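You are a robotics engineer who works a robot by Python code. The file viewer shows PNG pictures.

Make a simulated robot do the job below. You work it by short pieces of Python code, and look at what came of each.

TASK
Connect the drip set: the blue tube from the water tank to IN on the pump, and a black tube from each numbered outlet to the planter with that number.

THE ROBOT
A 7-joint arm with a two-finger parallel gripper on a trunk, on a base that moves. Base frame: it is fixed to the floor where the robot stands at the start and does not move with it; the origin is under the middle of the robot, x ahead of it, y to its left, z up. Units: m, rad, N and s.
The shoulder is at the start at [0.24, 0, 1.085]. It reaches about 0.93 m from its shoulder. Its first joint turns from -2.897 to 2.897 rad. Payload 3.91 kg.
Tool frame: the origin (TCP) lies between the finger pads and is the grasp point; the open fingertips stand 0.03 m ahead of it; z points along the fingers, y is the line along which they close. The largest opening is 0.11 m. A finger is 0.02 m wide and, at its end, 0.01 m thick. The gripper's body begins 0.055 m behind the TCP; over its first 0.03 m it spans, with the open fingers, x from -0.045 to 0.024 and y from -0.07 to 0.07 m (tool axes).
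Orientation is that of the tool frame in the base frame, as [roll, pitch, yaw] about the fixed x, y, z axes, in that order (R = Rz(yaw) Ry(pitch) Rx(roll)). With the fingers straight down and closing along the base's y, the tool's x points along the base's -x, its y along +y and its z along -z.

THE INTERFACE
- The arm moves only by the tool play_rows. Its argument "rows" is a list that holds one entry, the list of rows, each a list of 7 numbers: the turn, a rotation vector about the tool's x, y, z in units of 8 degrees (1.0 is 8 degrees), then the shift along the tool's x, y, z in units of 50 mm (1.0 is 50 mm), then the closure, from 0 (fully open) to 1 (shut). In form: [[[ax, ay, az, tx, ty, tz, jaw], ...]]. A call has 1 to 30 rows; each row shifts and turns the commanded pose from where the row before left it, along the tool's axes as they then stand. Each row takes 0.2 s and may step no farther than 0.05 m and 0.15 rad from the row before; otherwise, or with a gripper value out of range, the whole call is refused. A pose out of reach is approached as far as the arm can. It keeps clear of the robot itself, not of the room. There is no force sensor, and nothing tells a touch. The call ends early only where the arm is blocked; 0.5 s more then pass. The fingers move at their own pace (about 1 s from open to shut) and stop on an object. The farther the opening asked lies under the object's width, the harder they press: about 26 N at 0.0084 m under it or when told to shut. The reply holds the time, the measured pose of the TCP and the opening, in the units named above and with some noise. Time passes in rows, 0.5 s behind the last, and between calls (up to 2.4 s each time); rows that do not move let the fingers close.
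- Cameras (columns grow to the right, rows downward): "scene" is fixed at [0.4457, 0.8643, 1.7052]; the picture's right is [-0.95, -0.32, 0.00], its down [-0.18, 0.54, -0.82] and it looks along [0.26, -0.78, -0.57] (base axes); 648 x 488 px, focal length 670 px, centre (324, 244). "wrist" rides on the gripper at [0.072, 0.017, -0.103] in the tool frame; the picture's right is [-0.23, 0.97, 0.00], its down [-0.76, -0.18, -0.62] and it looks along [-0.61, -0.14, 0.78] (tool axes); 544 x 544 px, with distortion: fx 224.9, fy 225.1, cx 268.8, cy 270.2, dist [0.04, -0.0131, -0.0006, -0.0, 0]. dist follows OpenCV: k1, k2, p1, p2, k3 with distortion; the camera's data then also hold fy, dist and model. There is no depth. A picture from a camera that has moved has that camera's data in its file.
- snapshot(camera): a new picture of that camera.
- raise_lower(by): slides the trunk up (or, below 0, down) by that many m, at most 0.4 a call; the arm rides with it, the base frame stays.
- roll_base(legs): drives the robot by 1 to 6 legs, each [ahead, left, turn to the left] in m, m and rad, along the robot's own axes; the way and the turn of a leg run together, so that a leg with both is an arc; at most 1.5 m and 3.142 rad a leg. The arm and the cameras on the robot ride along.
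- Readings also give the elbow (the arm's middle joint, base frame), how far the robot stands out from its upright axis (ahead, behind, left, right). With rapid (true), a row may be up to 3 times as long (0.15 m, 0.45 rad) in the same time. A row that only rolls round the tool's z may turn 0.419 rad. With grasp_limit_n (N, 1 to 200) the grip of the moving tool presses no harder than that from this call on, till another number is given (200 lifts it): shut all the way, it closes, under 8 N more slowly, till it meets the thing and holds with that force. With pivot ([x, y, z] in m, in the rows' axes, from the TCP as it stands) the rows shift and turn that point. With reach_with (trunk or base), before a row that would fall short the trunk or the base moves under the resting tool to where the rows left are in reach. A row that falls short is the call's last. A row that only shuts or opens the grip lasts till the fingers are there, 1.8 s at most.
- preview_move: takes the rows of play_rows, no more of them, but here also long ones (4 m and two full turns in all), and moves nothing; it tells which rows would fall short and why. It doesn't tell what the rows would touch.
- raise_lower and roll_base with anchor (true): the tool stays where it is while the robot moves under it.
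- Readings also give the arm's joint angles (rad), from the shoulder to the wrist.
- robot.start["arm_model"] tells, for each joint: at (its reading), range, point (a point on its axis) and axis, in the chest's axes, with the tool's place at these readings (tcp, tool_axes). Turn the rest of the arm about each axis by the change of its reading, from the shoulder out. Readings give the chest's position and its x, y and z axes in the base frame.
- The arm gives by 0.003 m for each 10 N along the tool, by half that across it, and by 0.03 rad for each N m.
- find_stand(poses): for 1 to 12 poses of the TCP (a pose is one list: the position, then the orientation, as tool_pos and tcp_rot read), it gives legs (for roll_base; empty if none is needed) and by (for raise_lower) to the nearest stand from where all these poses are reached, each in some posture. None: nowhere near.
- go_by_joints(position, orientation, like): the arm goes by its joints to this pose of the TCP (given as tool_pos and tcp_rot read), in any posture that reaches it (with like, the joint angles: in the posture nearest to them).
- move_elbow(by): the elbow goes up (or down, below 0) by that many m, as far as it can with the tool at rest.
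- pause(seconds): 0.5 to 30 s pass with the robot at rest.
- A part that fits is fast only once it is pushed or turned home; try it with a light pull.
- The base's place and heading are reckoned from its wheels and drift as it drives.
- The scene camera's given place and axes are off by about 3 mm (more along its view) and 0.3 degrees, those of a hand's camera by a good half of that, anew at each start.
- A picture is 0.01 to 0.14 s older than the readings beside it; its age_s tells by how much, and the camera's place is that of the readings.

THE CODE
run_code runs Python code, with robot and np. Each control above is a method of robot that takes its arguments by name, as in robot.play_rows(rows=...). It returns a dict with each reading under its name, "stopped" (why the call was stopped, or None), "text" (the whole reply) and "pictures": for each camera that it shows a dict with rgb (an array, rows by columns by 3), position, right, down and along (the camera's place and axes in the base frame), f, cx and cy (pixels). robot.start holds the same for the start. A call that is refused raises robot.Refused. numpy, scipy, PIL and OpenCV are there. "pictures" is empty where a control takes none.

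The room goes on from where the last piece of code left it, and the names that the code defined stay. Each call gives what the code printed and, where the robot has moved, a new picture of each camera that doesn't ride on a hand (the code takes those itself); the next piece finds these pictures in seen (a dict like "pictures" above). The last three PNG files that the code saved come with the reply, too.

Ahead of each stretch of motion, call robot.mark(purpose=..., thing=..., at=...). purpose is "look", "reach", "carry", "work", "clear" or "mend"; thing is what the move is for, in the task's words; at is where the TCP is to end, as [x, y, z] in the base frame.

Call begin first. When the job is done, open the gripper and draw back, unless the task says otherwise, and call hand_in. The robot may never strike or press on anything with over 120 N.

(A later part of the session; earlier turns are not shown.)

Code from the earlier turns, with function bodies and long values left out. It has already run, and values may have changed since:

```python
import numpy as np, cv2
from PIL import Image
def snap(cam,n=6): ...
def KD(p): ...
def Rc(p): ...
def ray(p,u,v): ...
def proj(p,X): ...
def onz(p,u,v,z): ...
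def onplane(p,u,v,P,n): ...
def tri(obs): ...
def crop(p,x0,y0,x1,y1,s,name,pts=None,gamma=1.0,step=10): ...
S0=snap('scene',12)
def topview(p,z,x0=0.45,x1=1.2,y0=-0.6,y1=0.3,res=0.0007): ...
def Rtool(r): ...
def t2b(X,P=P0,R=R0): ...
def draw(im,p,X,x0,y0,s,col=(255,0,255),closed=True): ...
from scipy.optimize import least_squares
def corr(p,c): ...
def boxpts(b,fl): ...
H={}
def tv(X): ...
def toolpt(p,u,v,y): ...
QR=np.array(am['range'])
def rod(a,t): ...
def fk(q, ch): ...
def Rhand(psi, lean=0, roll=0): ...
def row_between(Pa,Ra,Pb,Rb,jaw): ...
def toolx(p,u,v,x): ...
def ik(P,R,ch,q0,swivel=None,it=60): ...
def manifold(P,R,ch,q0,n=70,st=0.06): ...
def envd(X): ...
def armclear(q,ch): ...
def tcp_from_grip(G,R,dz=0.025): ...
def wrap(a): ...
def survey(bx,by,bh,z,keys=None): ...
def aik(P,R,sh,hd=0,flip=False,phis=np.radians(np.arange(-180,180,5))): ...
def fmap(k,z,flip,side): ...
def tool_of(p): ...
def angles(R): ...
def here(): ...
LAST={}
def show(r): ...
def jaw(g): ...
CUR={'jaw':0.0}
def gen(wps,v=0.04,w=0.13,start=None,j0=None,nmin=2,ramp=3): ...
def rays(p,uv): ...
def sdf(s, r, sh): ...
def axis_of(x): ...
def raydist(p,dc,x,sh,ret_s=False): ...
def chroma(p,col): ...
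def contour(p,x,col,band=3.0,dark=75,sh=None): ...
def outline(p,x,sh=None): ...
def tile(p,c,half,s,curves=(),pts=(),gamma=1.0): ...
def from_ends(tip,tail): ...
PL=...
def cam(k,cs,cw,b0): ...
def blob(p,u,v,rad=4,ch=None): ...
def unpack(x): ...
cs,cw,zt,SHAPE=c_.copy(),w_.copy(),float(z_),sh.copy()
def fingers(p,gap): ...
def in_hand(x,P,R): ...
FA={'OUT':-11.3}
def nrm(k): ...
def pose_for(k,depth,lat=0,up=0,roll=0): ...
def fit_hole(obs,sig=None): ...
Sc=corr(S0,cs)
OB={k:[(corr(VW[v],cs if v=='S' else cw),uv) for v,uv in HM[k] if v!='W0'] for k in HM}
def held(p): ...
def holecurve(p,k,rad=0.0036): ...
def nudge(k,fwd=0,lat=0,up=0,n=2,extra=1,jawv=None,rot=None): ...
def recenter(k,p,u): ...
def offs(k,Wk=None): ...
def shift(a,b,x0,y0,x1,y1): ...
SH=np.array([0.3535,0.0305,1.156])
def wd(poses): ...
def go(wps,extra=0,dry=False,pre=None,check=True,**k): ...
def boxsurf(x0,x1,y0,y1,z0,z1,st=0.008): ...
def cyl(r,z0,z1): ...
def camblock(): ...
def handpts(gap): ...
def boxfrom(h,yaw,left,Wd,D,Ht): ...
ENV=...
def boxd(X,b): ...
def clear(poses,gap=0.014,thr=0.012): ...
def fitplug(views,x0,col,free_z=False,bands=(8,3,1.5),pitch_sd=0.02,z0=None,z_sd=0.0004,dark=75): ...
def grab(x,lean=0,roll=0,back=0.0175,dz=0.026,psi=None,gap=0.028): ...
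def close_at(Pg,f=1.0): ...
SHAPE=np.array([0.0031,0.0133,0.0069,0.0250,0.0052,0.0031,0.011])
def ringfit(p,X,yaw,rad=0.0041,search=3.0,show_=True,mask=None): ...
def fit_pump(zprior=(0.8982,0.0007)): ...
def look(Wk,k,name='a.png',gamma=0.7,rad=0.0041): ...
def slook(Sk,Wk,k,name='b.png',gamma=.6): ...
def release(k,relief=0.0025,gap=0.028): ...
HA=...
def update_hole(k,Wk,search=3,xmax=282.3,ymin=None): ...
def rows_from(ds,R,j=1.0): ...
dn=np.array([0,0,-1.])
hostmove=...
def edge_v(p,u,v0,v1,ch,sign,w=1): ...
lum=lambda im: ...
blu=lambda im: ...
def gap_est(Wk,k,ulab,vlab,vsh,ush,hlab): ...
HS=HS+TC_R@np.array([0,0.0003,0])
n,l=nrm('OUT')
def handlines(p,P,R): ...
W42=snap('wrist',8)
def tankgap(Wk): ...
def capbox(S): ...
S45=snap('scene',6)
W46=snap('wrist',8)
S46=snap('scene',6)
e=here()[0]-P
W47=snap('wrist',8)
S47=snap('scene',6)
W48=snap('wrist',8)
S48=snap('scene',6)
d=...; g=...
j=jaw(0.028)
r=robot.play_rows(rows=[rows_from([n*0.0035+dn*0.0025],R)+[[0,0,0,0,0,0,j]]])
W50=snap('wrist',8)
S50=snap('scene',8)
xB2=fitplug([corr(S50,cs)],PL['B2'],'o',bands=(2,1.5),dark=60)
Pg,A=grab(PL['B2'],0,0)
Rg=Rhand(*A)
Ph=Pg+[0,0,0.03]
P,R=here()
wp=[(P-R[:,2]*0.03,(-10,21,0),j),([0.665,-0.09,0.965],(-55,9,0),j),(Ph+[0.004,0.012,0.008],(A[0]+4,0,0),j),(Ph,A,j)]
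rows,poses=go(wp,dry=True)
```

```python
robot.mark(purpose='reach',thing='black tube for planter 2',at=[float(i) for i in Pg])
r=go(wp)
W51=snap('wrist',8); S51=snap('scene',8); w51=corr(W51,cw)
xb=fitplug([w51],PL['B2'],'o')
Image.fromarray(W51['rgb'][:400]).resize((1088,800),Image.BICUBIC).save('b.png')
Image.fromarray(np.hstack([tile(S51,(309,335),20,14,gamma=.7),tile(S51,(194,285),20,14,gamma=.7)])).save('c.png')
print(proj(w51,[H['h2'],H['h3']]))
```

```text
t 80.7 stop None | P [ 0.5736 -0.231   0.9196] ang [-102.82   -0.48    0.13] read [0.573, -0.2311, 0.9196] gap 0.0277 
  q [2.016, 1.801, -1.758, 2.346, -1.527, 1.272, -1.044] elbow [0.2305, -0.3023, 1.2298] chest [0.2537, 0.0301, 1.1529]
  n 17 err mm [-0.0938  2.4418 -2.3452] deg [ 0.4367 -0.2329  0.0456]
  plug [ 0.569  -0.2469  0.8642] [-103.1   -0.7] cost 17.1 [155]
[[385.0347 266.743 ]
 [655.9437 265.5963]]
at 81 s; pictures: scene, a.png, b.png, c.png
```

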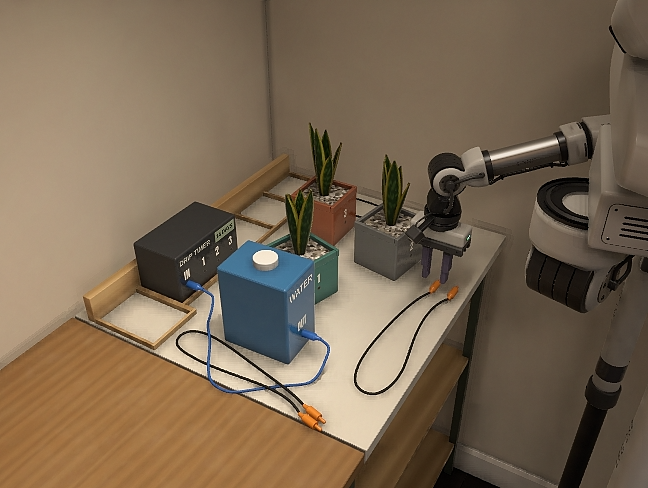

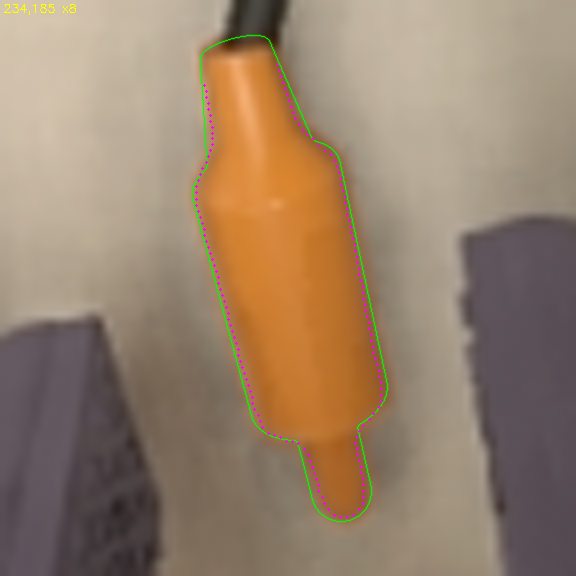

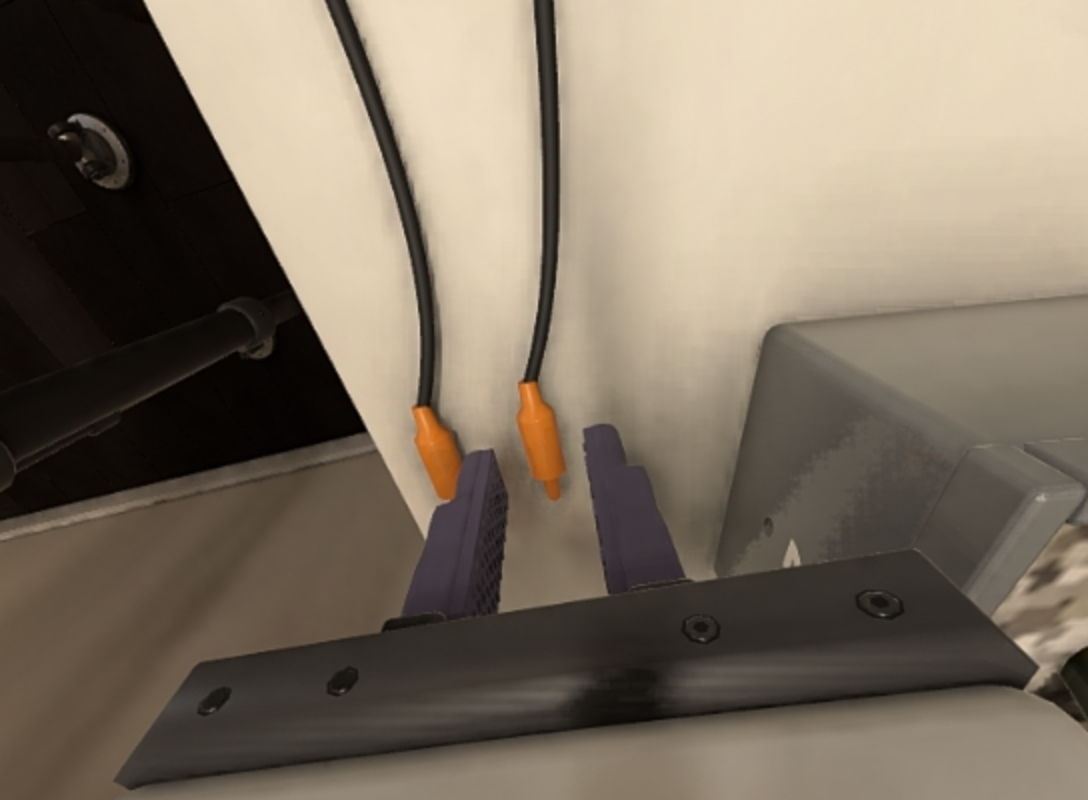

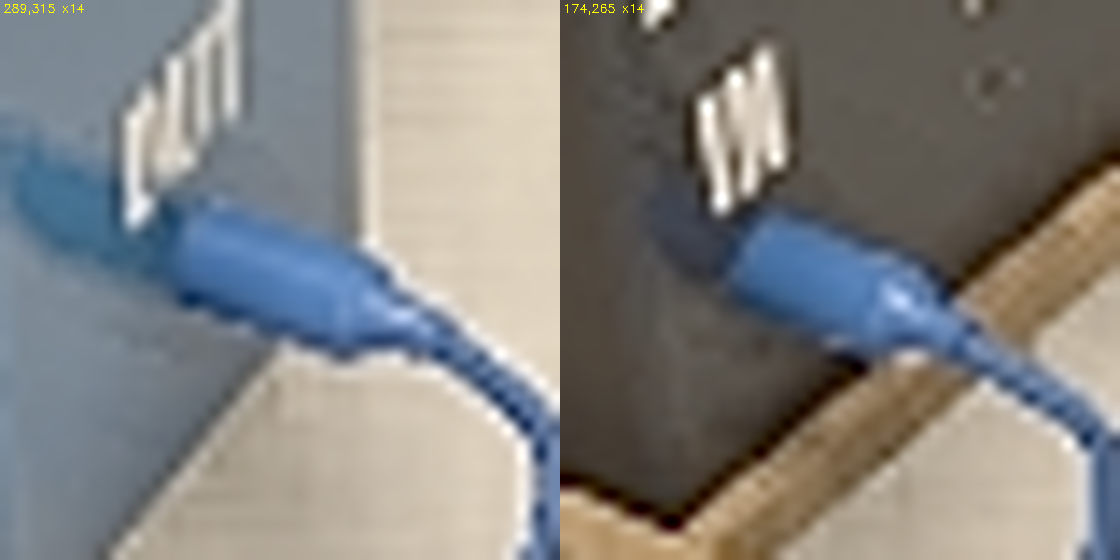

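```python
def fitplug(views,x0,col,bands=(8,3,1.5),pitch_sd=0.02,z0=None,z_sd=0.0003,dark=75,name='a.png'):
    x=np.r_[np.array(x0,float),0.0]; z0=zt+0.0068 if z0 is None else z0
    for band in bands:
        CT=[(p,contour(p,x[:5],col,band,dark=dark)) for p in views]; CT=[(p,pts,rays(p,pts)) for p,pts in CT if len(pts)>5]
        def f(y): return np.concatenate([(raydist(p,dc,y[:5],SHAPE)+y[5])/0.5*np.sqrt(min(1,25/len(pts))) for p,pts,dc in CT]+[[(y[2]-z0)/z_sd,y[4]/pitch_sd,(y[5]-0.3)/0.3]])
        so=least_squares(f,x,loss='soft_l1',x_scale=[.001,.001,.001,.03,.03,.3],max_nfev=25); x=so.x
    print('  plug',x[:3],np.round(np.degrees(x[3:5]),1),'bias %.2f cost %.1f'%(x[5],so.cost),[len(c[1]) for c in CT]); x=x[:5]
    ts=[]
    for p,pts,dc in CT:
        half=36 if 'dist' in p else 18; ts.append(tile(p,proj(p,x[:3]-axis_of(x)*.012)[0],half,576//(2*half),[outline(p,x)],pts,gamma=0.8))
    if name: Image.fromarray(np.hstack(ts)).save(name)
    return x
xb=fitplug([w51],xb,'o')
u=blob(W51,383.8,263.2,4); print(u); OB['h2'].append((w51,u)); H['h2']=fit_hole(OB['h2'])
e=[onz(w51,u/2-.25,v/2-.25,zt) for u,v in [(716,560),(765,335)]]; print(e,np.degrees(np.arctan2(*(e[1]-e[0])[1::-1]))-90)
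e=[onz(w51,u/2-.25,v/2-.25,zt) for u,v in [(785,323),(1080,296)]]; print(e,np.degrees(np.arctan2(*(e[1]-e[0])[1::-1])))
Pg,A=grab(xb,0,0,0.0178,0.0255)
r=go([(Pg+[0,0,-0.0005],A,CUR['jaw'])],v=0.015,ramp=2)
W52=snap('wrist',4); xb2=fitplug([corr(W52,cw)],xb,'o',bands=(4,1.5))
```

```text
plug [ 0.5694 -0.2462  0.8659] [-103.    -0.5] bias 0.56 cost 4.1 [155]
[383.3764 260.5342]
  hole [ 0.6333 -0.2747  0.9049] sd [0.3022 1.1949 1.0074] res [array([0.  , 0.09]), array([1.05, 0.06]), array([-0.78, -0.26]), array([0.61, 2.01])]
[array([ 0.6193, -0.3273,  0.8591]), array([ 0.6551, -0.2348,  0.8591])] -21.153398328185006
[array([ 0.6615, -0.2339,  0.8591]), array([ 0.7452, -0.2665,  0.8591])] -21.32975970070031
t 81.9 stop None | P [ 0.5729 -0.2313  0.8921] ang [-102.86    0.41    0.03] read [0.5734, -0.2302, 0.8925] gap 0.0277 
  q [1.988, 1.772, -1.838, 2.344, -1.614, 1.244, -1.009] elbow [0.2408, -0.3047, 1.216] chest [0.2537, 0.0301, 1.1529]
  n 4 err mm [-0.5179 -2.3733  1.0502] deg [-0.4072  0.0629  0.1146]
  plug [ 0.5693 -0.2486  0.8659] [-102.9   -1. ] bias 0.54 cost 5.0 [158]
at 82 s; pictures: scene, a.png
```

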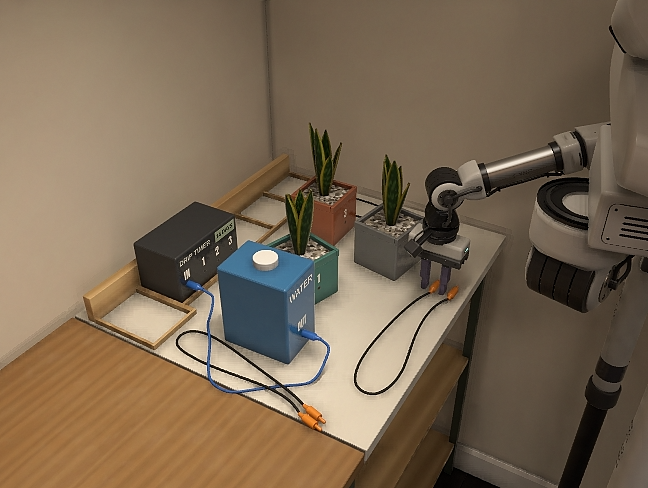

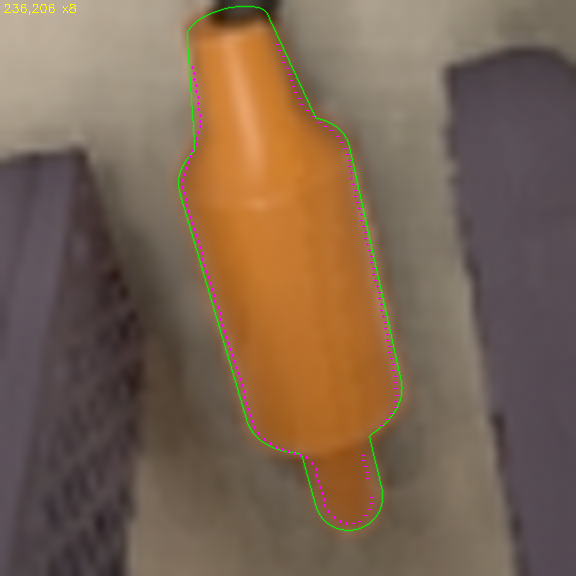

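```python
OB['h2'].pop(); H['h2']=fit_hole(OB['h2']); FA['h2']=-21.3; FA['h1']=-28.5; FA['h3']=-13
r=robot.play_rows(rows=[[[0,0,0,0,0,0,1.0]]]); CUR['jaw']=1.0; show(r)
W53=snap('wrist',8)
def fit_held(Wk,col,z=None,x0=None,pitch=None,name='a.png'):
    """refit the plug's place along the fingers and across them; its depth in the fingers stays as given"""
    global HS
    p=corr(Wk,cw); P,R=tool_of(Wk); y=np.array([0,0,0.4]); up=np.cross(HA,[0,1,0]); 
    def mk(y):
        a=R@HA; return np.r_[P+R@(HS+HA*y[0]+np.array([0,y[1],0])),np.arctan2(a[1],a[0]),np.arcsin(a[2])]
    for band in(3,1.3):
        pts=contour(p,mk(y),col,band,dark=0); pts=pts[pts[:,0]<(pts[:,1]-220)*0.07+277.3]; dc=rays(p,pts)
        so=least_squares(lambda y:np.r_[(raydist(p,dc,mk(y),SHAPE)+y[2])/0.5*np.sqrt(25/len(pts)),(y[2]-0.45)/0.15,y[1]/0.001],y,loss='soft_l1',x_scale=[.001,.001,.3]); y=so.x
    HS=HS+HA*y[0]+np.array([0,y[1],0]); print('  HS',HS,'bias %.2f'%y[2],len(pts))
    if name: Image.fromarray(np.hstack([tile(p,(272,245),40,9,gamma=.7),tile(p,(272,245),40,9,[outline(p,held(Wk))],pts,gamma=.7)])).save(name)
P,R=tool_of(W52); HS,HA=in_hand(np.r_[xb2[:4],0],P,R); print(HS,HA); HS[1]=0.0008; HA[1]=0
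fit_held(W53,'o')
Pp,Ap=pose_for('o2',-0.0065,lat=0.0045,up=0.001); print(Pp,Ap)
P,R=here()
wp=[(P+[0.002,0.006,0.04],(-100,0,0),1),([0.63,-0.185,1.03],(-66,0,0),1),([0.76,-0.225,1.065],(-28,0,0),1),([0.87,-0.255,1.05],(-14,0,0),1),([0.948,-0.235,0.99],(-12,0,0),1),(pose_for('o2',-0.009,lat=-0.045,up=0.03)[0],Ap,1)]
rows,poses=go(wp,dry=True); clear(poses+[(Pp,Rhand(*Ap))],thr=0.02)
```

```text
hole [ 0.6346 -0.2827  0.9   ] sd [0.4064 1.8035 1.3191] res [array([ 0.01, -0.22]), array([0.02, 0.14]), array([-0.1 , -0.29])]
t 82.6 stop None | P [ 0.5729 -0.2313  0.892 ] ang [-102.86    0.41    0.03] read [0.5734, -0.2302, 0.8924] gap 0.0126 
  q [1.988, 1.772, -1.838, 2.344, -1.614, 1.244, -1.009] elbow [0.2408, -0.3047, 1.216] chest [0.2536, 0.0301, 1.1529]
[-0.0175  0.0004  0.0263] [-1.     -0.0013  0.0072]
  HS [-0.0177  0.0005  0.0263] bias 0.54 98
[ 0.9741 -0.1298  0.9249] [-11.4436   0.4109   0.    ]
21 rows every row is in reach [0.344, 0.34, 0.336, 0.336, 0.339, 0.346, 0.358, 0.374, 0.396, 0.421, 0.449, 0.483, 0.52, 0.556, 0.591, 0.62, 0.641, 0.653, 0.649, 0.644, 0.642]
  clearance: {('body', 'p2'): (0.0182, 0), ('body', 'leaf2'): (0.0089, 10), ('body', 'leaf1'): (0.0196, 13), ('cam', 'leaf1'): (-0.0016, 20), ('body', 'pump'): (0.0146, 21), ('box', 'pump'): (0.0111, 21)}
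at 83 s; pictures: scene, a.png
```

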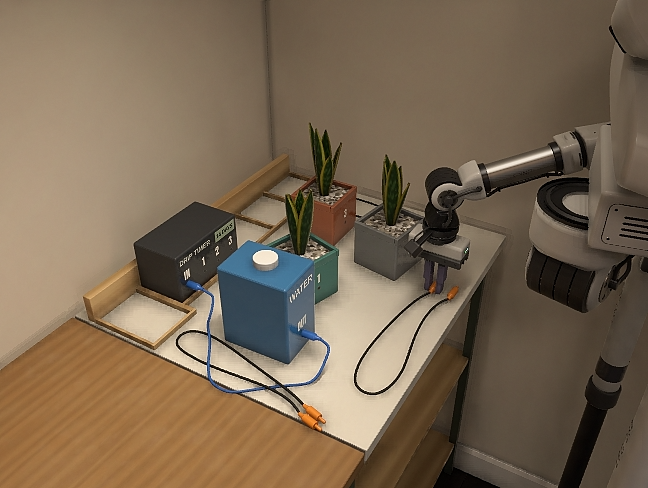

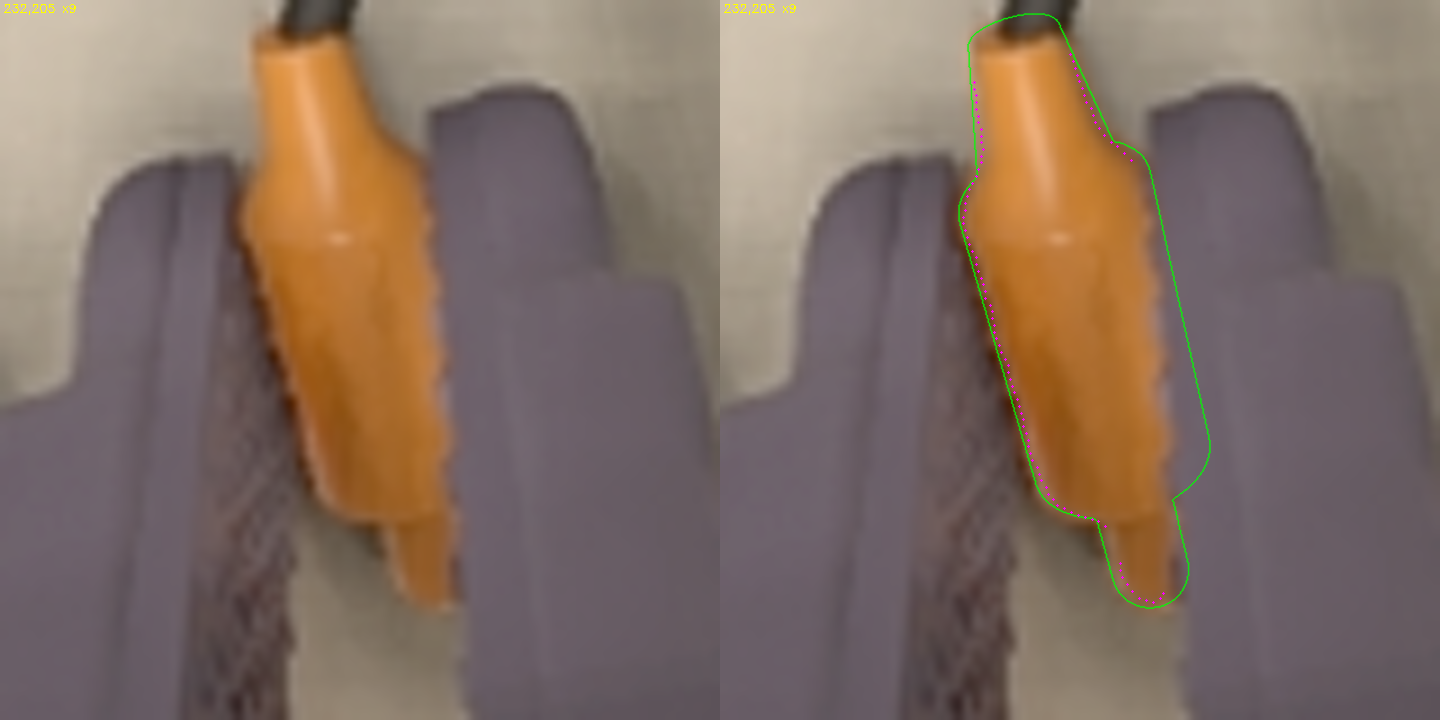

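```python
wp=[(P+[0.002,0.006,0.04],(-100,0,0),1),([0.63,-0.175,1.035],(-66,0,0),1),([0.76,-0.218,1.075],(-28,0,0),1),([0.885,-0.258,1.055],(-14,0,0),1)]
rows,poses=go(wp,dry=True); clear(poses,thr=0.02)
robot.mark(purpose='carry',thing='black tube for planter 2',at=[float(i) for i in Pp])
r=go(wp)
W54=snap('wrist',8); S54=snap('scene',8); w54=corr(W54,cw)
Image.fromarray((255*(W54['rgb'][:400]/255.)**0.8).astype(np.uint8)).resize((1632,1200),Image.BICUBIC).save('a.png')
crop(S54,230,110,480,420,4,'b.png')
```

```text
17 rows every row is in reach [0.344, 0.34, 0.335, 0.333, 0.335, 0.342, 0.353, 0.37, 0.392, 0.418, 0.447, 0.483, 0.52, 0.556, 0.587, 0.606, 0.614]
  clearance: {('body', 'p2'): (0.0182, 0)}
t 86.6 stop None | P [ 0.8842 -0.26    1.0537] ang [-14.18  -0.05  -0.11] read [0.8846, -0.259, 1.0533] gap 0.0126 
  q [1.161, 1.775, -1.55, 1.306, -1.381, 1.648, -2.738] elbow [0.5278, -0.2782, 1.2282] chest [0.2536, 0.0301, 1.153]
  n 17 err mm [-0.7863 -1.999  -1.277 ] deg [-0.0872  0.0708 -0.1853]
at 87 s; pictures: scene, a.png, b.png
```

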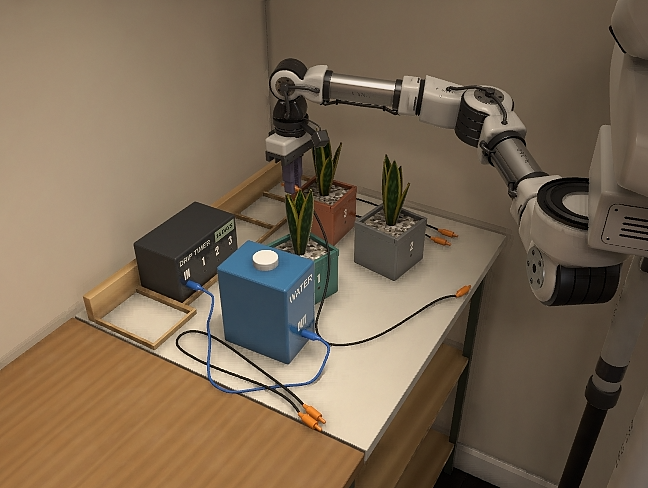

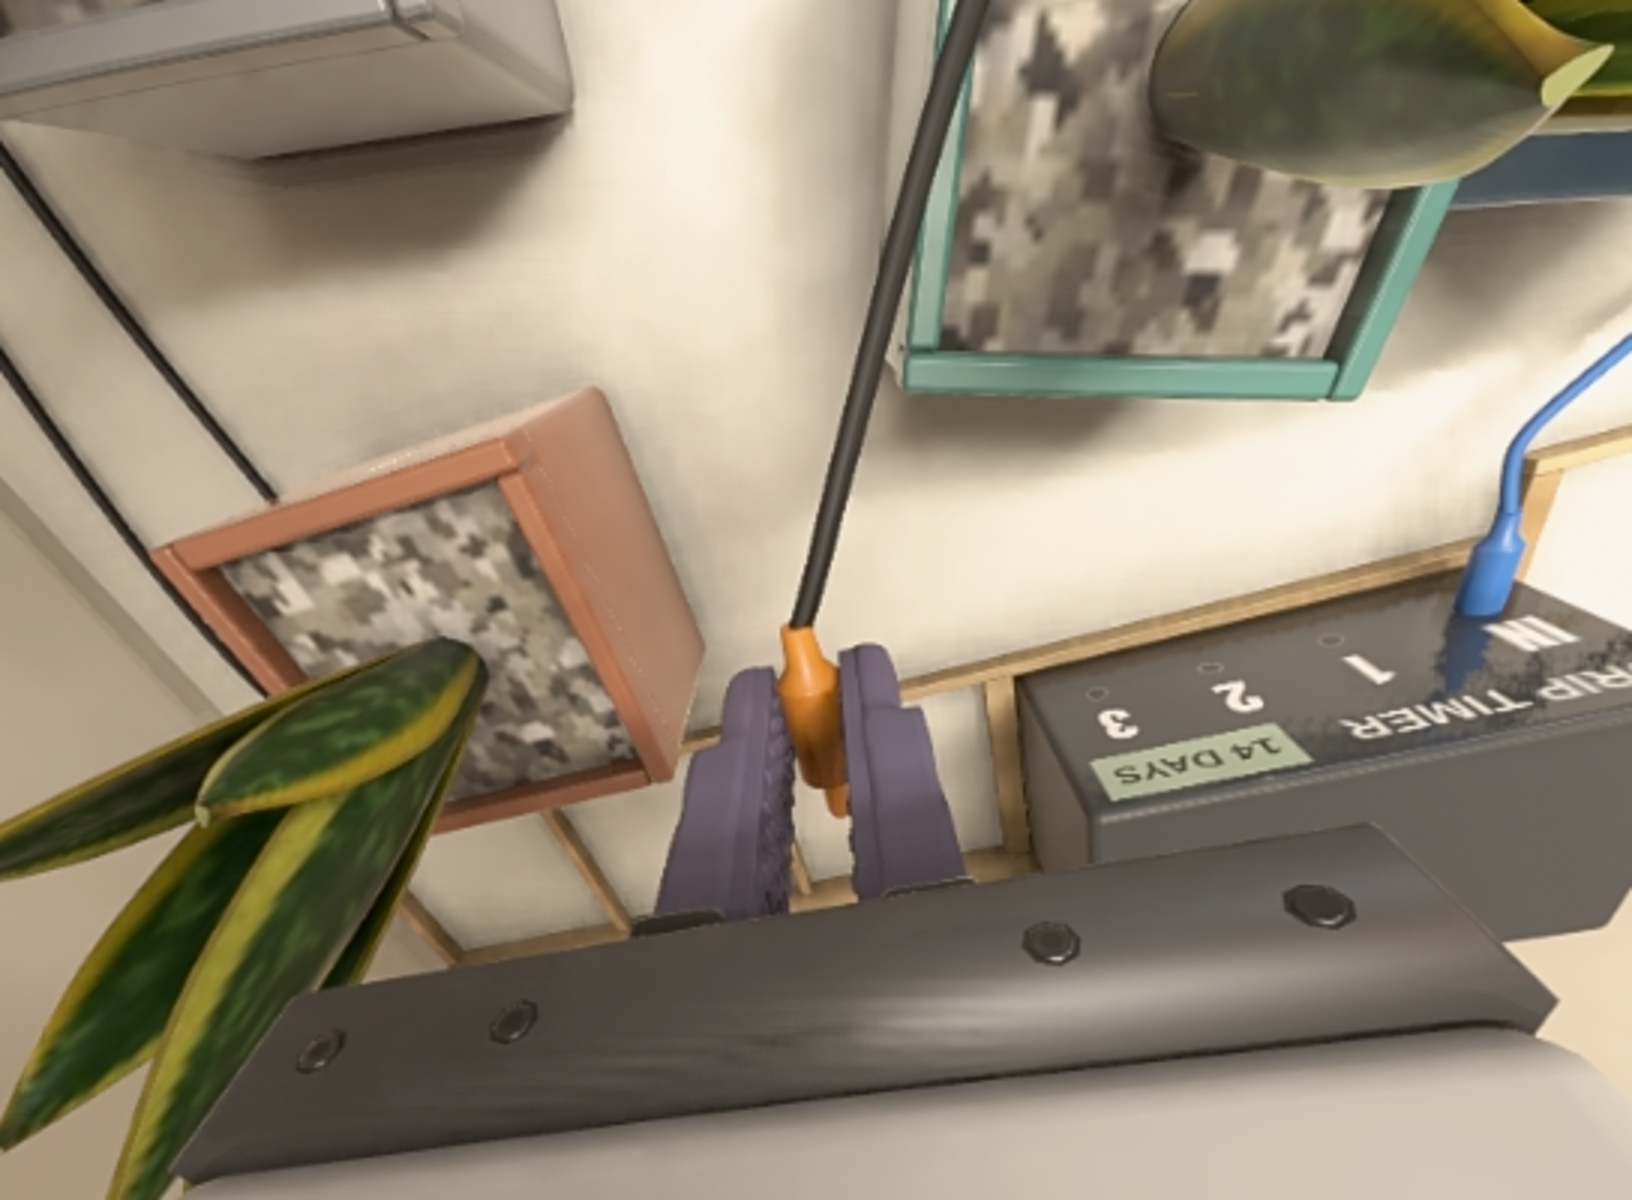

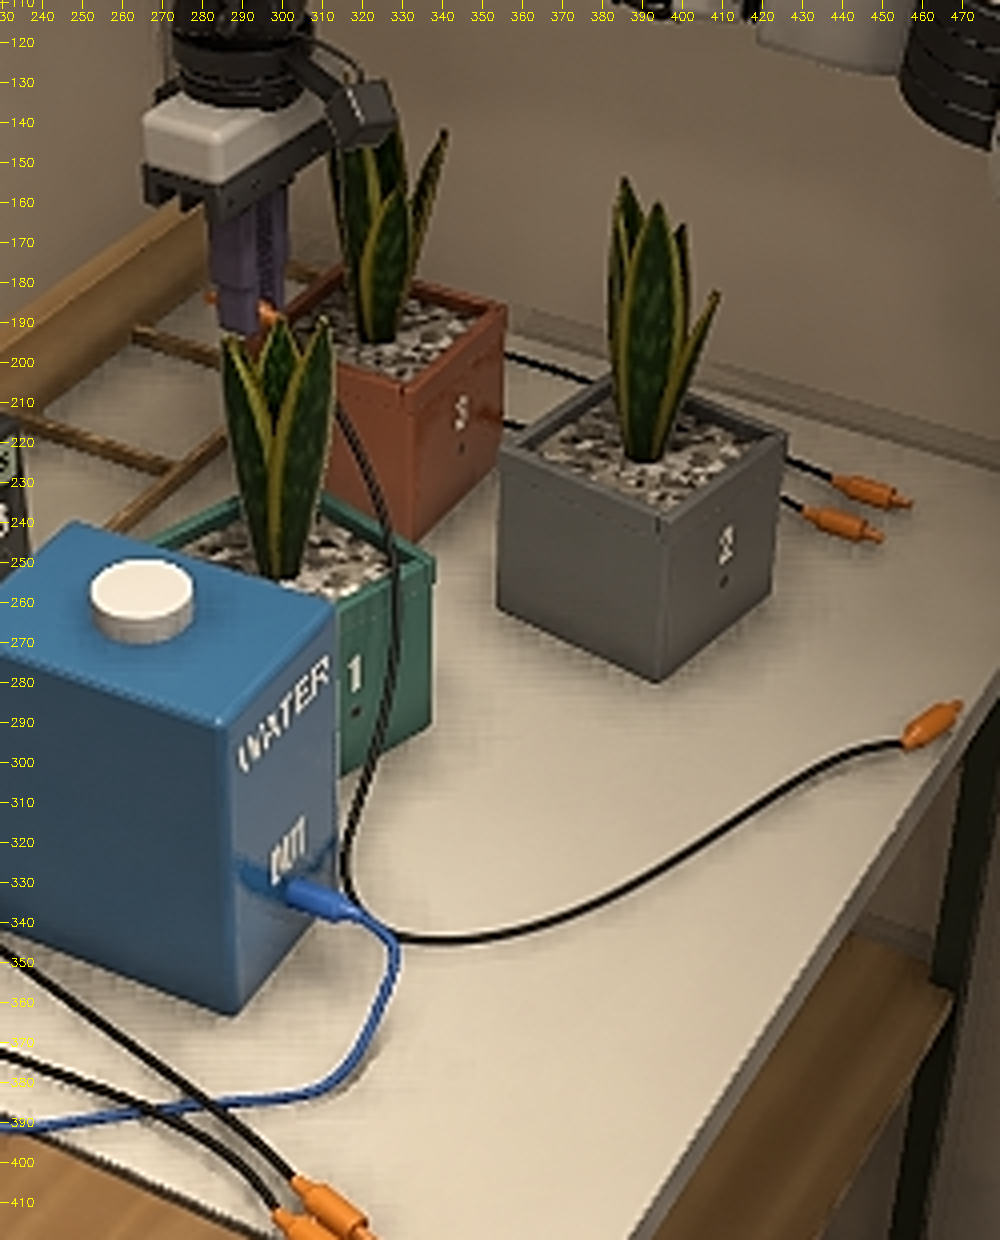

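```python
s54=corr(S54,cs)
x0=from_ends(onz(s54,470,285.5,zt+.007),onz(s54,455.5,295.3,zt+.007)); xB1=fitplug([s54],x0,'o',bands=(3,1.5),dark=50)
ed=[onz(s54,u,v,zt) for u,v in [(478,280.5),(440,335),(392,403)]]; print('edge',ed)
en=np.cross(ed[2]-ed[0],[0,0,1]); en/=np.linalg.norm(en); a=axis_of(xB1)
print('dist from edge: tip, body mid, tail',[(xB1[:3]+a*s-ed[0])@en for s in(.013,-.0125,-.036)])
w=lambda u,v:(u/3-.33,v/3-.33)
print('p1 leaf',tri([(s54,299.5,188.5),(w54,*w(1578,73))]))
for nm,a_,b_ in [('front',(341,142),(0,855)),('l',(329,158),(203,815)),('mid',(325.5,129.5),(0,1145))]: print('p3 leaf',nm,tri([(Sc,*a_),(w54,*w(*b_))]))
print('p1 rim',[onz(w54,*w(u,v),0.963) for u,v in[(903,392),(1358,400)]])
print('p3 rim',[onz(w54,*w(u,v),0.963) for u,v in[(152,553),(515,432),(668,780)]],'base',[onz(w54,*w(u,v),zt) for u,v in[(597,387),(705,645)]])
print('p2 base',[onz(w54,*w(u,v),zt) for u,v in[(573,110),(250,160)]])
print('stems',onz(w54,*w(455,660),0.95),onz(w54,*w(1190,80),0.95))
for k in('o1','o2','o3'): print(k,proj(w54,H[k])); ringfit(w54,H[k],FA[k],search=2.5)
```

```text
plug [ 0.5107 -0.2527  0.8659] [-116.6   -0.2] bias 0.18 cost 1.8 [45]
edge [array([ 0.4906, -0.2956,  0.8591]), array([ 0.5349, -0.1026,  0.8591]), array([0.58  , 0.0905, 0.8591])]
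dist from edge: tip, body mid, tail [np.float64(0.006787387871033114), np.float64(0.012779912395508845), np.float64(0.018302434996496156)]
p1 leaf (array([ 0.8368, -0.1703,  1.081 ]), [0.0011458405063910185, 0.0011458405063910003])
p3 leaf front (array([ 0.826 , -0.3887,  1.074 ]), [0.005927088540763296, 0.0059270885407632905])
p3 leaf l (array([ 0.8414, -0.3664,  1.0523]), [0.0027359799726238113, 0.0027359799726240494])
p3 leaf mid (array([ 0.8574, -0.3845,  1.1059]), [0.0006256009205586491, 0.0006256009205584822])
p1 rim [array([ 0.8504, -0.218 ,  0.963 ]), array([ 0.9028, -0.1219,  0.963 ])]
p3 rim [array([ 0.7923, -0.4176,  0.963 ]), array([ 0.8142, -0.3078,  0.963 ]), array([ 0.9203, -0.3352,  0.963 ])] base [array([ 0.814 , -0.3139,  0.8591]), array([ 0.9178, -0.3334,  0.8591])]
p2 base [array([ 0.7545, -0.2755,  0.8591]), array([ 0.7171, -0.373 ,  0.8591])]
stems [ 0.8553 -0.377   0.95  ] [ 0.8293 -0.1447  0.95  ]
o1 [[442.2082 213.8884]]
  ring [443.1082 212.8884] shift [ 0.9 -1. ] score 12.8
o2 [[401.7913 223.337 ]]
  ring [402.8913 222.337 ] shift [ 1.1 -1. ] score 16.5
o3 [[364.0542 232.1445]]
  ring [365.1542 230.7445] shift [ 1.1 -1.4] score 15.4
at 87 s; pictures: a.png
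```

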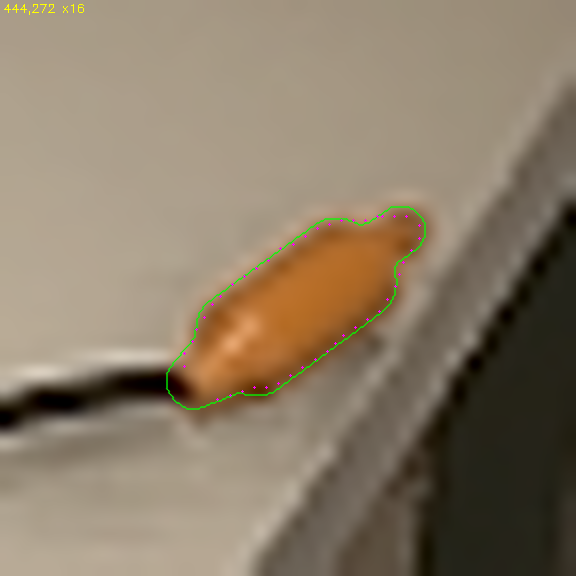

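```python
STEM=[(0.829,-0.1447,1.10),(0.687,-0.305,1.11),(0.855,-0.377,1.125)]
FA['h3']=-11.5; ENV['p3']=np.array([0.814,-0.308,np.radians(-11.5),.111,.111,.105]); ENV['p1']=boxfrom(H['h1']-[.002,-.001,0],-28.5,.055,.111,.111,.105); ENV['p2']=boxfrom(H['h2']-[.002,-.001,0],-21.3,.055,.111,.111,.105)
wp=[([0.82,-0.252,1.055],(-18,0,0),1),([0.772,-0.232,1.02],(-24,0,0),1),([0.778,-0.232,0.96],(-24,0,0),1)]
rows,poses=go(wp,dry=True); clear(poses,thr=0.02)
```

```text
8 rows every row is in reach [0.607, 0.59, 0.561, 0.525, 0.499, 0.496, 0.498, 0.499]
  clearance: {('body', 'leaf1'): (0.0144, 5), ('body', 'leaf2'): (0.019, 4), ('fing', 'p2'): (0.0187, 6), ('fing', 'p1'): (0.0196, 7)}
at 90 s; pictures: scene
```

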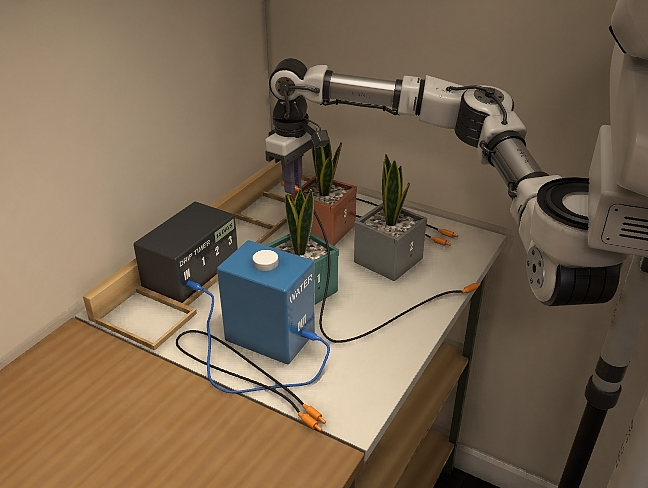

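```python
print(ENV); print(STEM)
S=snap('scene'); Wk=snap('wrist')
Image.fromarray(S['rgb']).resize((1296,976),Image.LANCZOS).save('a.png')
Image.fromarray(Wk['rgb']).resize((1088,1088),Image.LANCZOS).save('b.png')
```

```text
{'tank': array([ 0.7773,  0.0656, -0.1693,  0.137 ,  0.1   ,  0.168 ]), 'p1': array([ 0.8064, -0.0696, -0.4974,  0.111 ,  0.111 ,  0.105 ]), 'p2': array([ 0.6526, -0.2305, -0.3718,  0.111 ,  0.111 ,  0.105 ]), 'p3': array([ 0.814 , -0.308 , -0.2007,  0.111 ,  0.111 ,  0.105 ]), 'pump': array([ 1.0335, -0.021 , -0.2007,  0.108 ,  0.185 ,  0.114 ])}
[(0.829, -0.1447, 1.1), (0.687, -0.305, 1.11), (0.855, -0.377, 1.125)]
at 90 s; pictures: a.png, b.png
```

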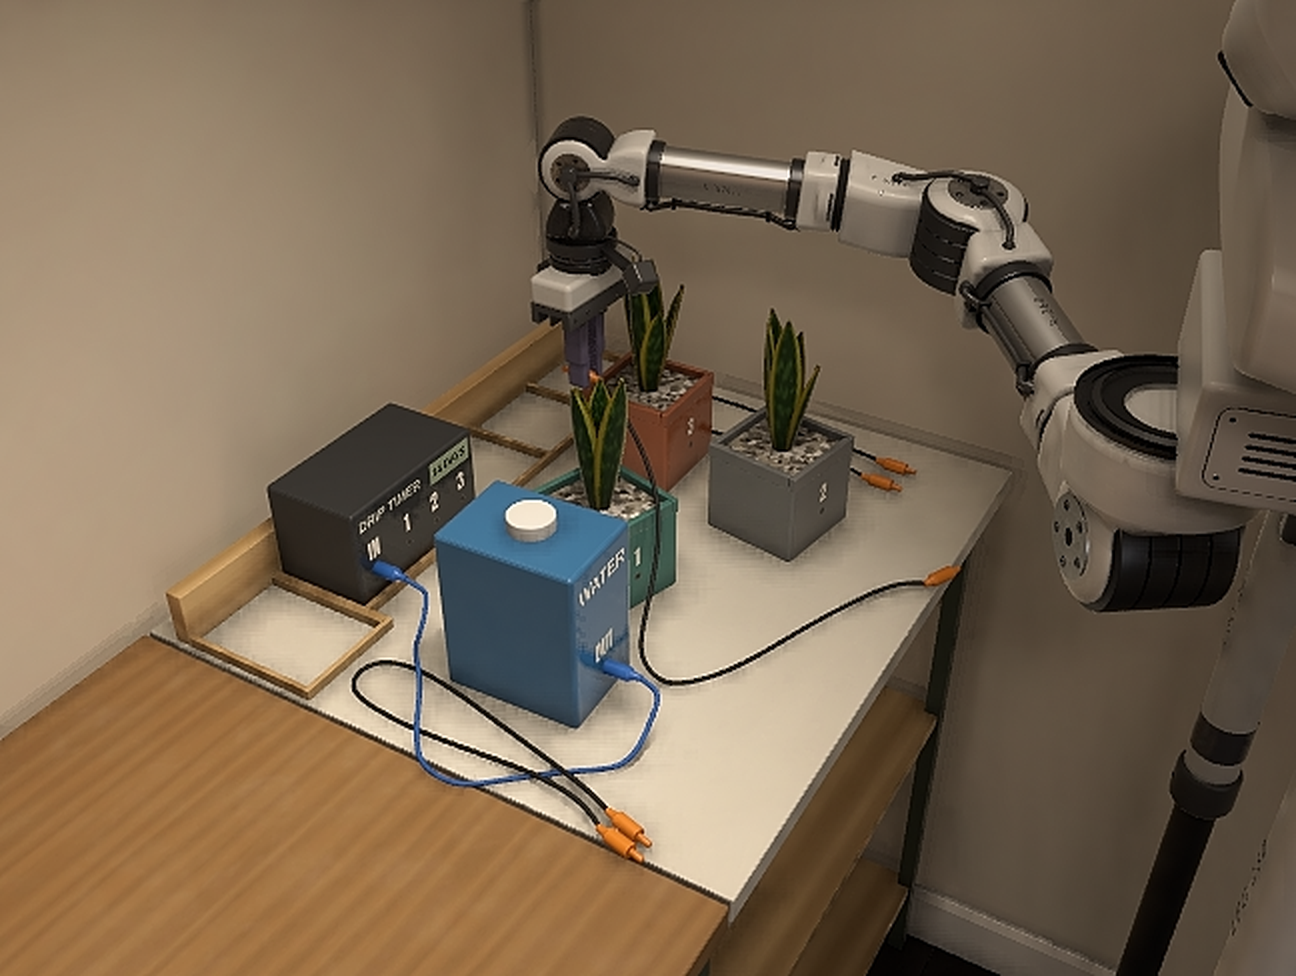

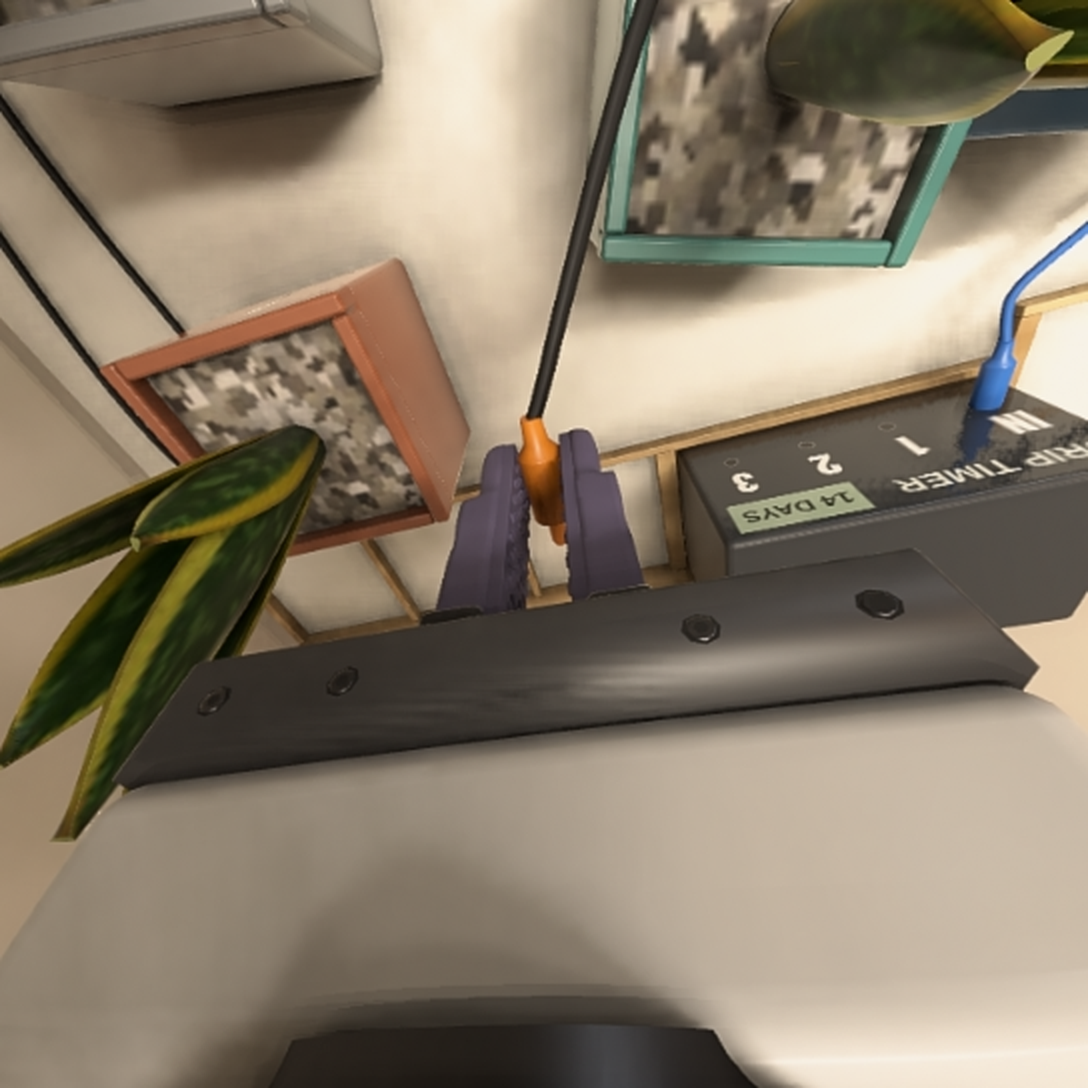

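```python
Sx=corr(S,cs)
crop(Sx,440,265,500,310,14,'a.png',gamma=0.8)
Pe,Ae=pose_for('o2',-0.0065,lat=0.0045,up=0.001); print(Pe,Ae)
wp=[([0.902,-0.262,0.99],(-14,0,0),1),([0.93,-0.252,0.945],(-13,0,0),1),([0.957,-0.21,0.93],(-12,0,0),1),(Pe,Ae,1)]
rows,poses=go(wp,dry=True,v=0.03); clear(poses,thr=0.02)
P,R=here()
for nm,(P_,R_) in [('now',(P,R)),('mid',poses[len(poses)//2]),('end',poses[-1])]:
    Q,m,c,E,ph=aik(P_,R_,SH,0)
    print(nm)
    for i in range(len(ph)):
        if ph[i] in (0,20,40,50,60,70,80,90): print('  ',round(ph[i]),np.round(Q[i],2),'m %.2f c %.3f'%(m[i],c[i]),np.round(E[i],3))
print(LAST['r']['joint angles'],QR)
```

```text
[ 0.9741 -0.1298  0.9249] [-11.4436   0.4109   0.    ]
12 rows every row is in reach [0.614, 0.614, 0.618, 0.625, 0.634, 0.645, 0.649, 0.65, 0.648, 0.644, 0.641, 0.64]
  clearance: {('cam', 'leaf1'): (0.0112, 7), ('body', 'pump'): (0.0125, 9), ('box', 'pump'): (0.0111, 11)}
now
   0 [ 0.5   2.39  3.14  1.31 -0.    1.08  2.89] m -0.58 c 0.145 [ 0.591 -0.099  1.396]
   20 [ 0.8   2.34 -2.65  1.31 -0.38  1.13  3.12] m -0.18 c 0.140 [ 0.561 -0.158  1.385]
   40 [ 1.01  2.21 -2.24  1.31 -0.74  1.24 -2.97] m -0.04 c 0.132 [ 0.538 -0.211  1.352]
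   50 [ 1.08  2.12 -2.06  1.31 -0.9   1.32 -2.89] m 0.05 c 0.127 [ 0.53  -0.233  1.329]
   70 [ 1.15  1.92 -1.75  1.31 -1.19  1.5  -2.78] m 0.22 c 0.111 [ 0.523 -0.267  1.272]
   80 [ 1.17  1.81 -1.61  1.31 -1.33  1.6  -2.75] m 0.25 c 0.093 [ 0.524 -0.277  1.24 ]
   90 [ 1.16  1.7  -1.47  1.31 -1.47  1.71 -2.73] m 0.27 c 0.072 [ 0.527 -0.283  1.207]
mid
   0 [ 0.41  2.1   3.14  1.11 -0.    0.99  2.95] m -0.58 c 0.045 [ 0.656 -0.1    1.306]
   20 [ 0.61  2.06 -2.74  1.11 -0.41  1.03 -3.12] m -0.18 c 0.045 [ 0.634 -0.15   1.297]
   40 [ 0.78  1.96 -2.37  1.11 -0.79  1.13 -2.95] m 0.05 c 0.043 [ 0.614 -0.193  1.269]
   50 [ 0.84  1.89 -2.2   1.11 -0.96  1.2  -2.89] m 0.11 c 0.041 [ 0.606 -0.211  1.249]
   70 [ 0.93  1.73 -1.89  1.11 -1.28  1.37 -2.8 ] m 0.20 c 0.035 [ 0.594 -0.236  1.201]
   80 [ 0.95  1.64 -1.73  1.11 -1.44  1.46 -2.79] m 0.22 c 0.022 [ 0.59  -0.242  1.175]
   90 [ 0.96  1.55 -1.59  1.11 -1.59  1.55 -2.78] m 0.22 c 0.005 [ 0.589 -0.244  1.147]
end
   0 [0.25 2.11 3.14 1.17 0.   0.94 3.09] m -0.58 c 0.044 [ 0.67  -0.051  1.311]
   20 [ 0.47  2.07 -2.74  1.17 -0.42  0.98 -2.97] m -0.18 c 0.038 [ 0.655 -0.107  1.301]
   40 [ 0.65  1.97 -2.37  1.17 -0.81  1.09 -2.78] m 0.19 c 0.028 [ 0.641 -0.156  1.272]
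   50 [ 0.71  1.9  -2.2   1.17 -0.98  1.17 -2.72] m 0.27 c 0.022 [ 0.635 -0.176  1.251]
   70 [ 0.8   1.73 -1.89  1.17 -1.3   1.34 -2.63] m 0.37 c 0.008 [ 0.626 -0.203  1.201]
   80 [ 0.83  1.63 -1.74  1.17 -1.45  1.43 -2.62] m 0.39 c 0.001 [ 0.623 -0.211  1.172]
   90 [ 0.84  1.54 -1.59  1.17 -1.6   1.53 -2.61] m 0.39 c -0.010 [ 0.621 -0.213  1.143]
[1.161, 1.775, -1.55, 1.306, -1.381, 1.648, -2.738] [[-2.8623  2.8623]
 [-1.1519  2.1642]
 [-2.5656  2.5656]
 [ 0.0349  2.5656]
 [-2.8623  2.8623]
 [-2.0071  2.0071]
 [-3.002   3.002 ]]
at 90 s; pictures: scene, a.png
```

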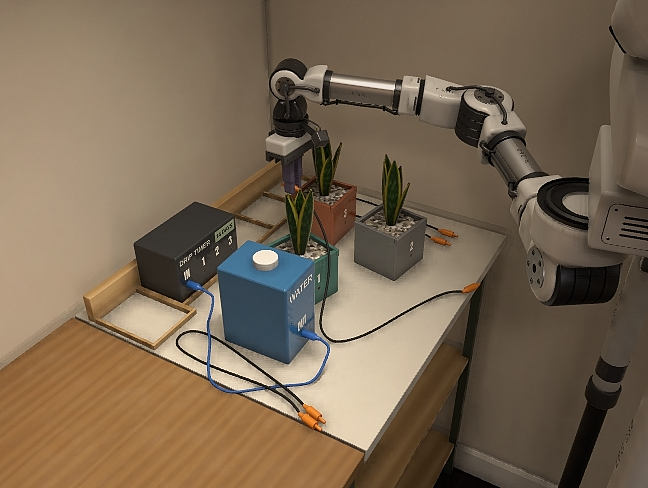

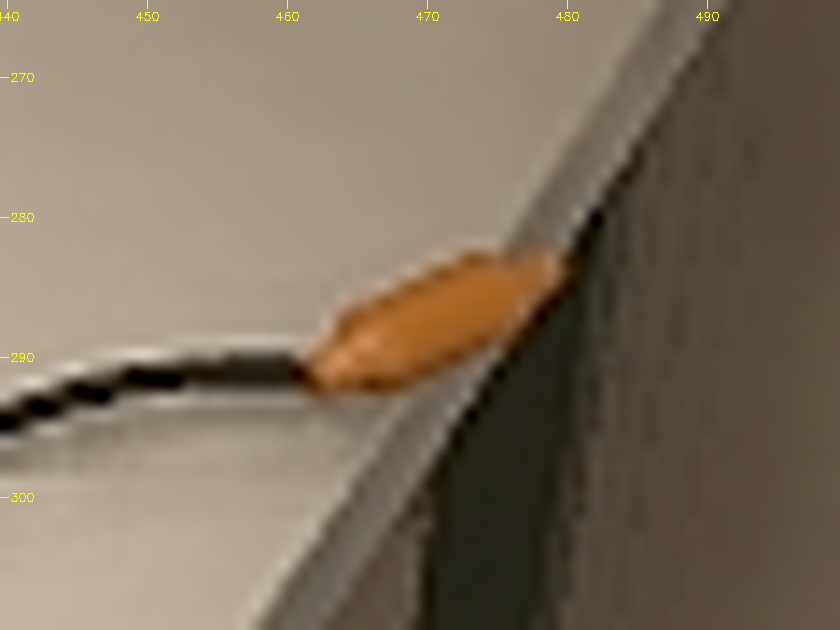

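```python
wp=[([0.925,-0.262,1.035],(-14,0,0),1),([0.955,-0.255,0.995],(-13,0,0),1)]
rows,poses=go(wp,dry=True,v=0.035); c=clear(poses,thr=0.02)
robot.mark(purpose='carry',thing='black tube to outlet 2',at=[float(i) for i in Pe])
if all(v[0]>0.012 for v in c.values()):
    go(wp,v=0.035)
    r=robot.move_elbow(by=0.08); show(r)
S=snap('scene'); Wk=snap('wrist')
Image.fromarray(S['rgb'][100:420,200:560]).resize((1080,960),Image.LANCZOS).save('a.png')
Image.fromarray(Wk['rgb']).resize((1088,1088),Image.LANCZOS).save('b.png')
```

```text
6 rows every row is in reach [0.619, 0.631, 0.649, 0.661, 0.666, 0.667]
  clearance: all > 0.02
t 91.4 stop None | P [ 0.956  -0.2539  0.995 ] ang [-12.96   0.07  -0.08] read [0.9566, -0.2531, 0.9953] gap 0.0126 
  q [0.935, 1.682, -1.625, 0.991, -1.45, 1.587, -2.859] elbow [0.5972, -0.2355, 1.1911] chest [0.2536, 0.0301, 1.153]
  n 6 err mm [ 0.9596  1.1006 -0.0377] deg [-0.0938 -0.0482  0.0361]
t 92.8 stop None | P [ 0.9564 -0.2542  0.9962] ang [-13.01   0.1   -0.05] read [0.9567, -0.2536, 0.9948] gap 0.0126 
  q [0.834, 1.951, -2.194, 0.988, -0.894, 1.319, -2.972] elbow [0.6065, -0.2048, 1.2693] chest [0.2544, 0.0299, 1.1534]
at 93 s; pictures: scene, a.png, b.png
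```

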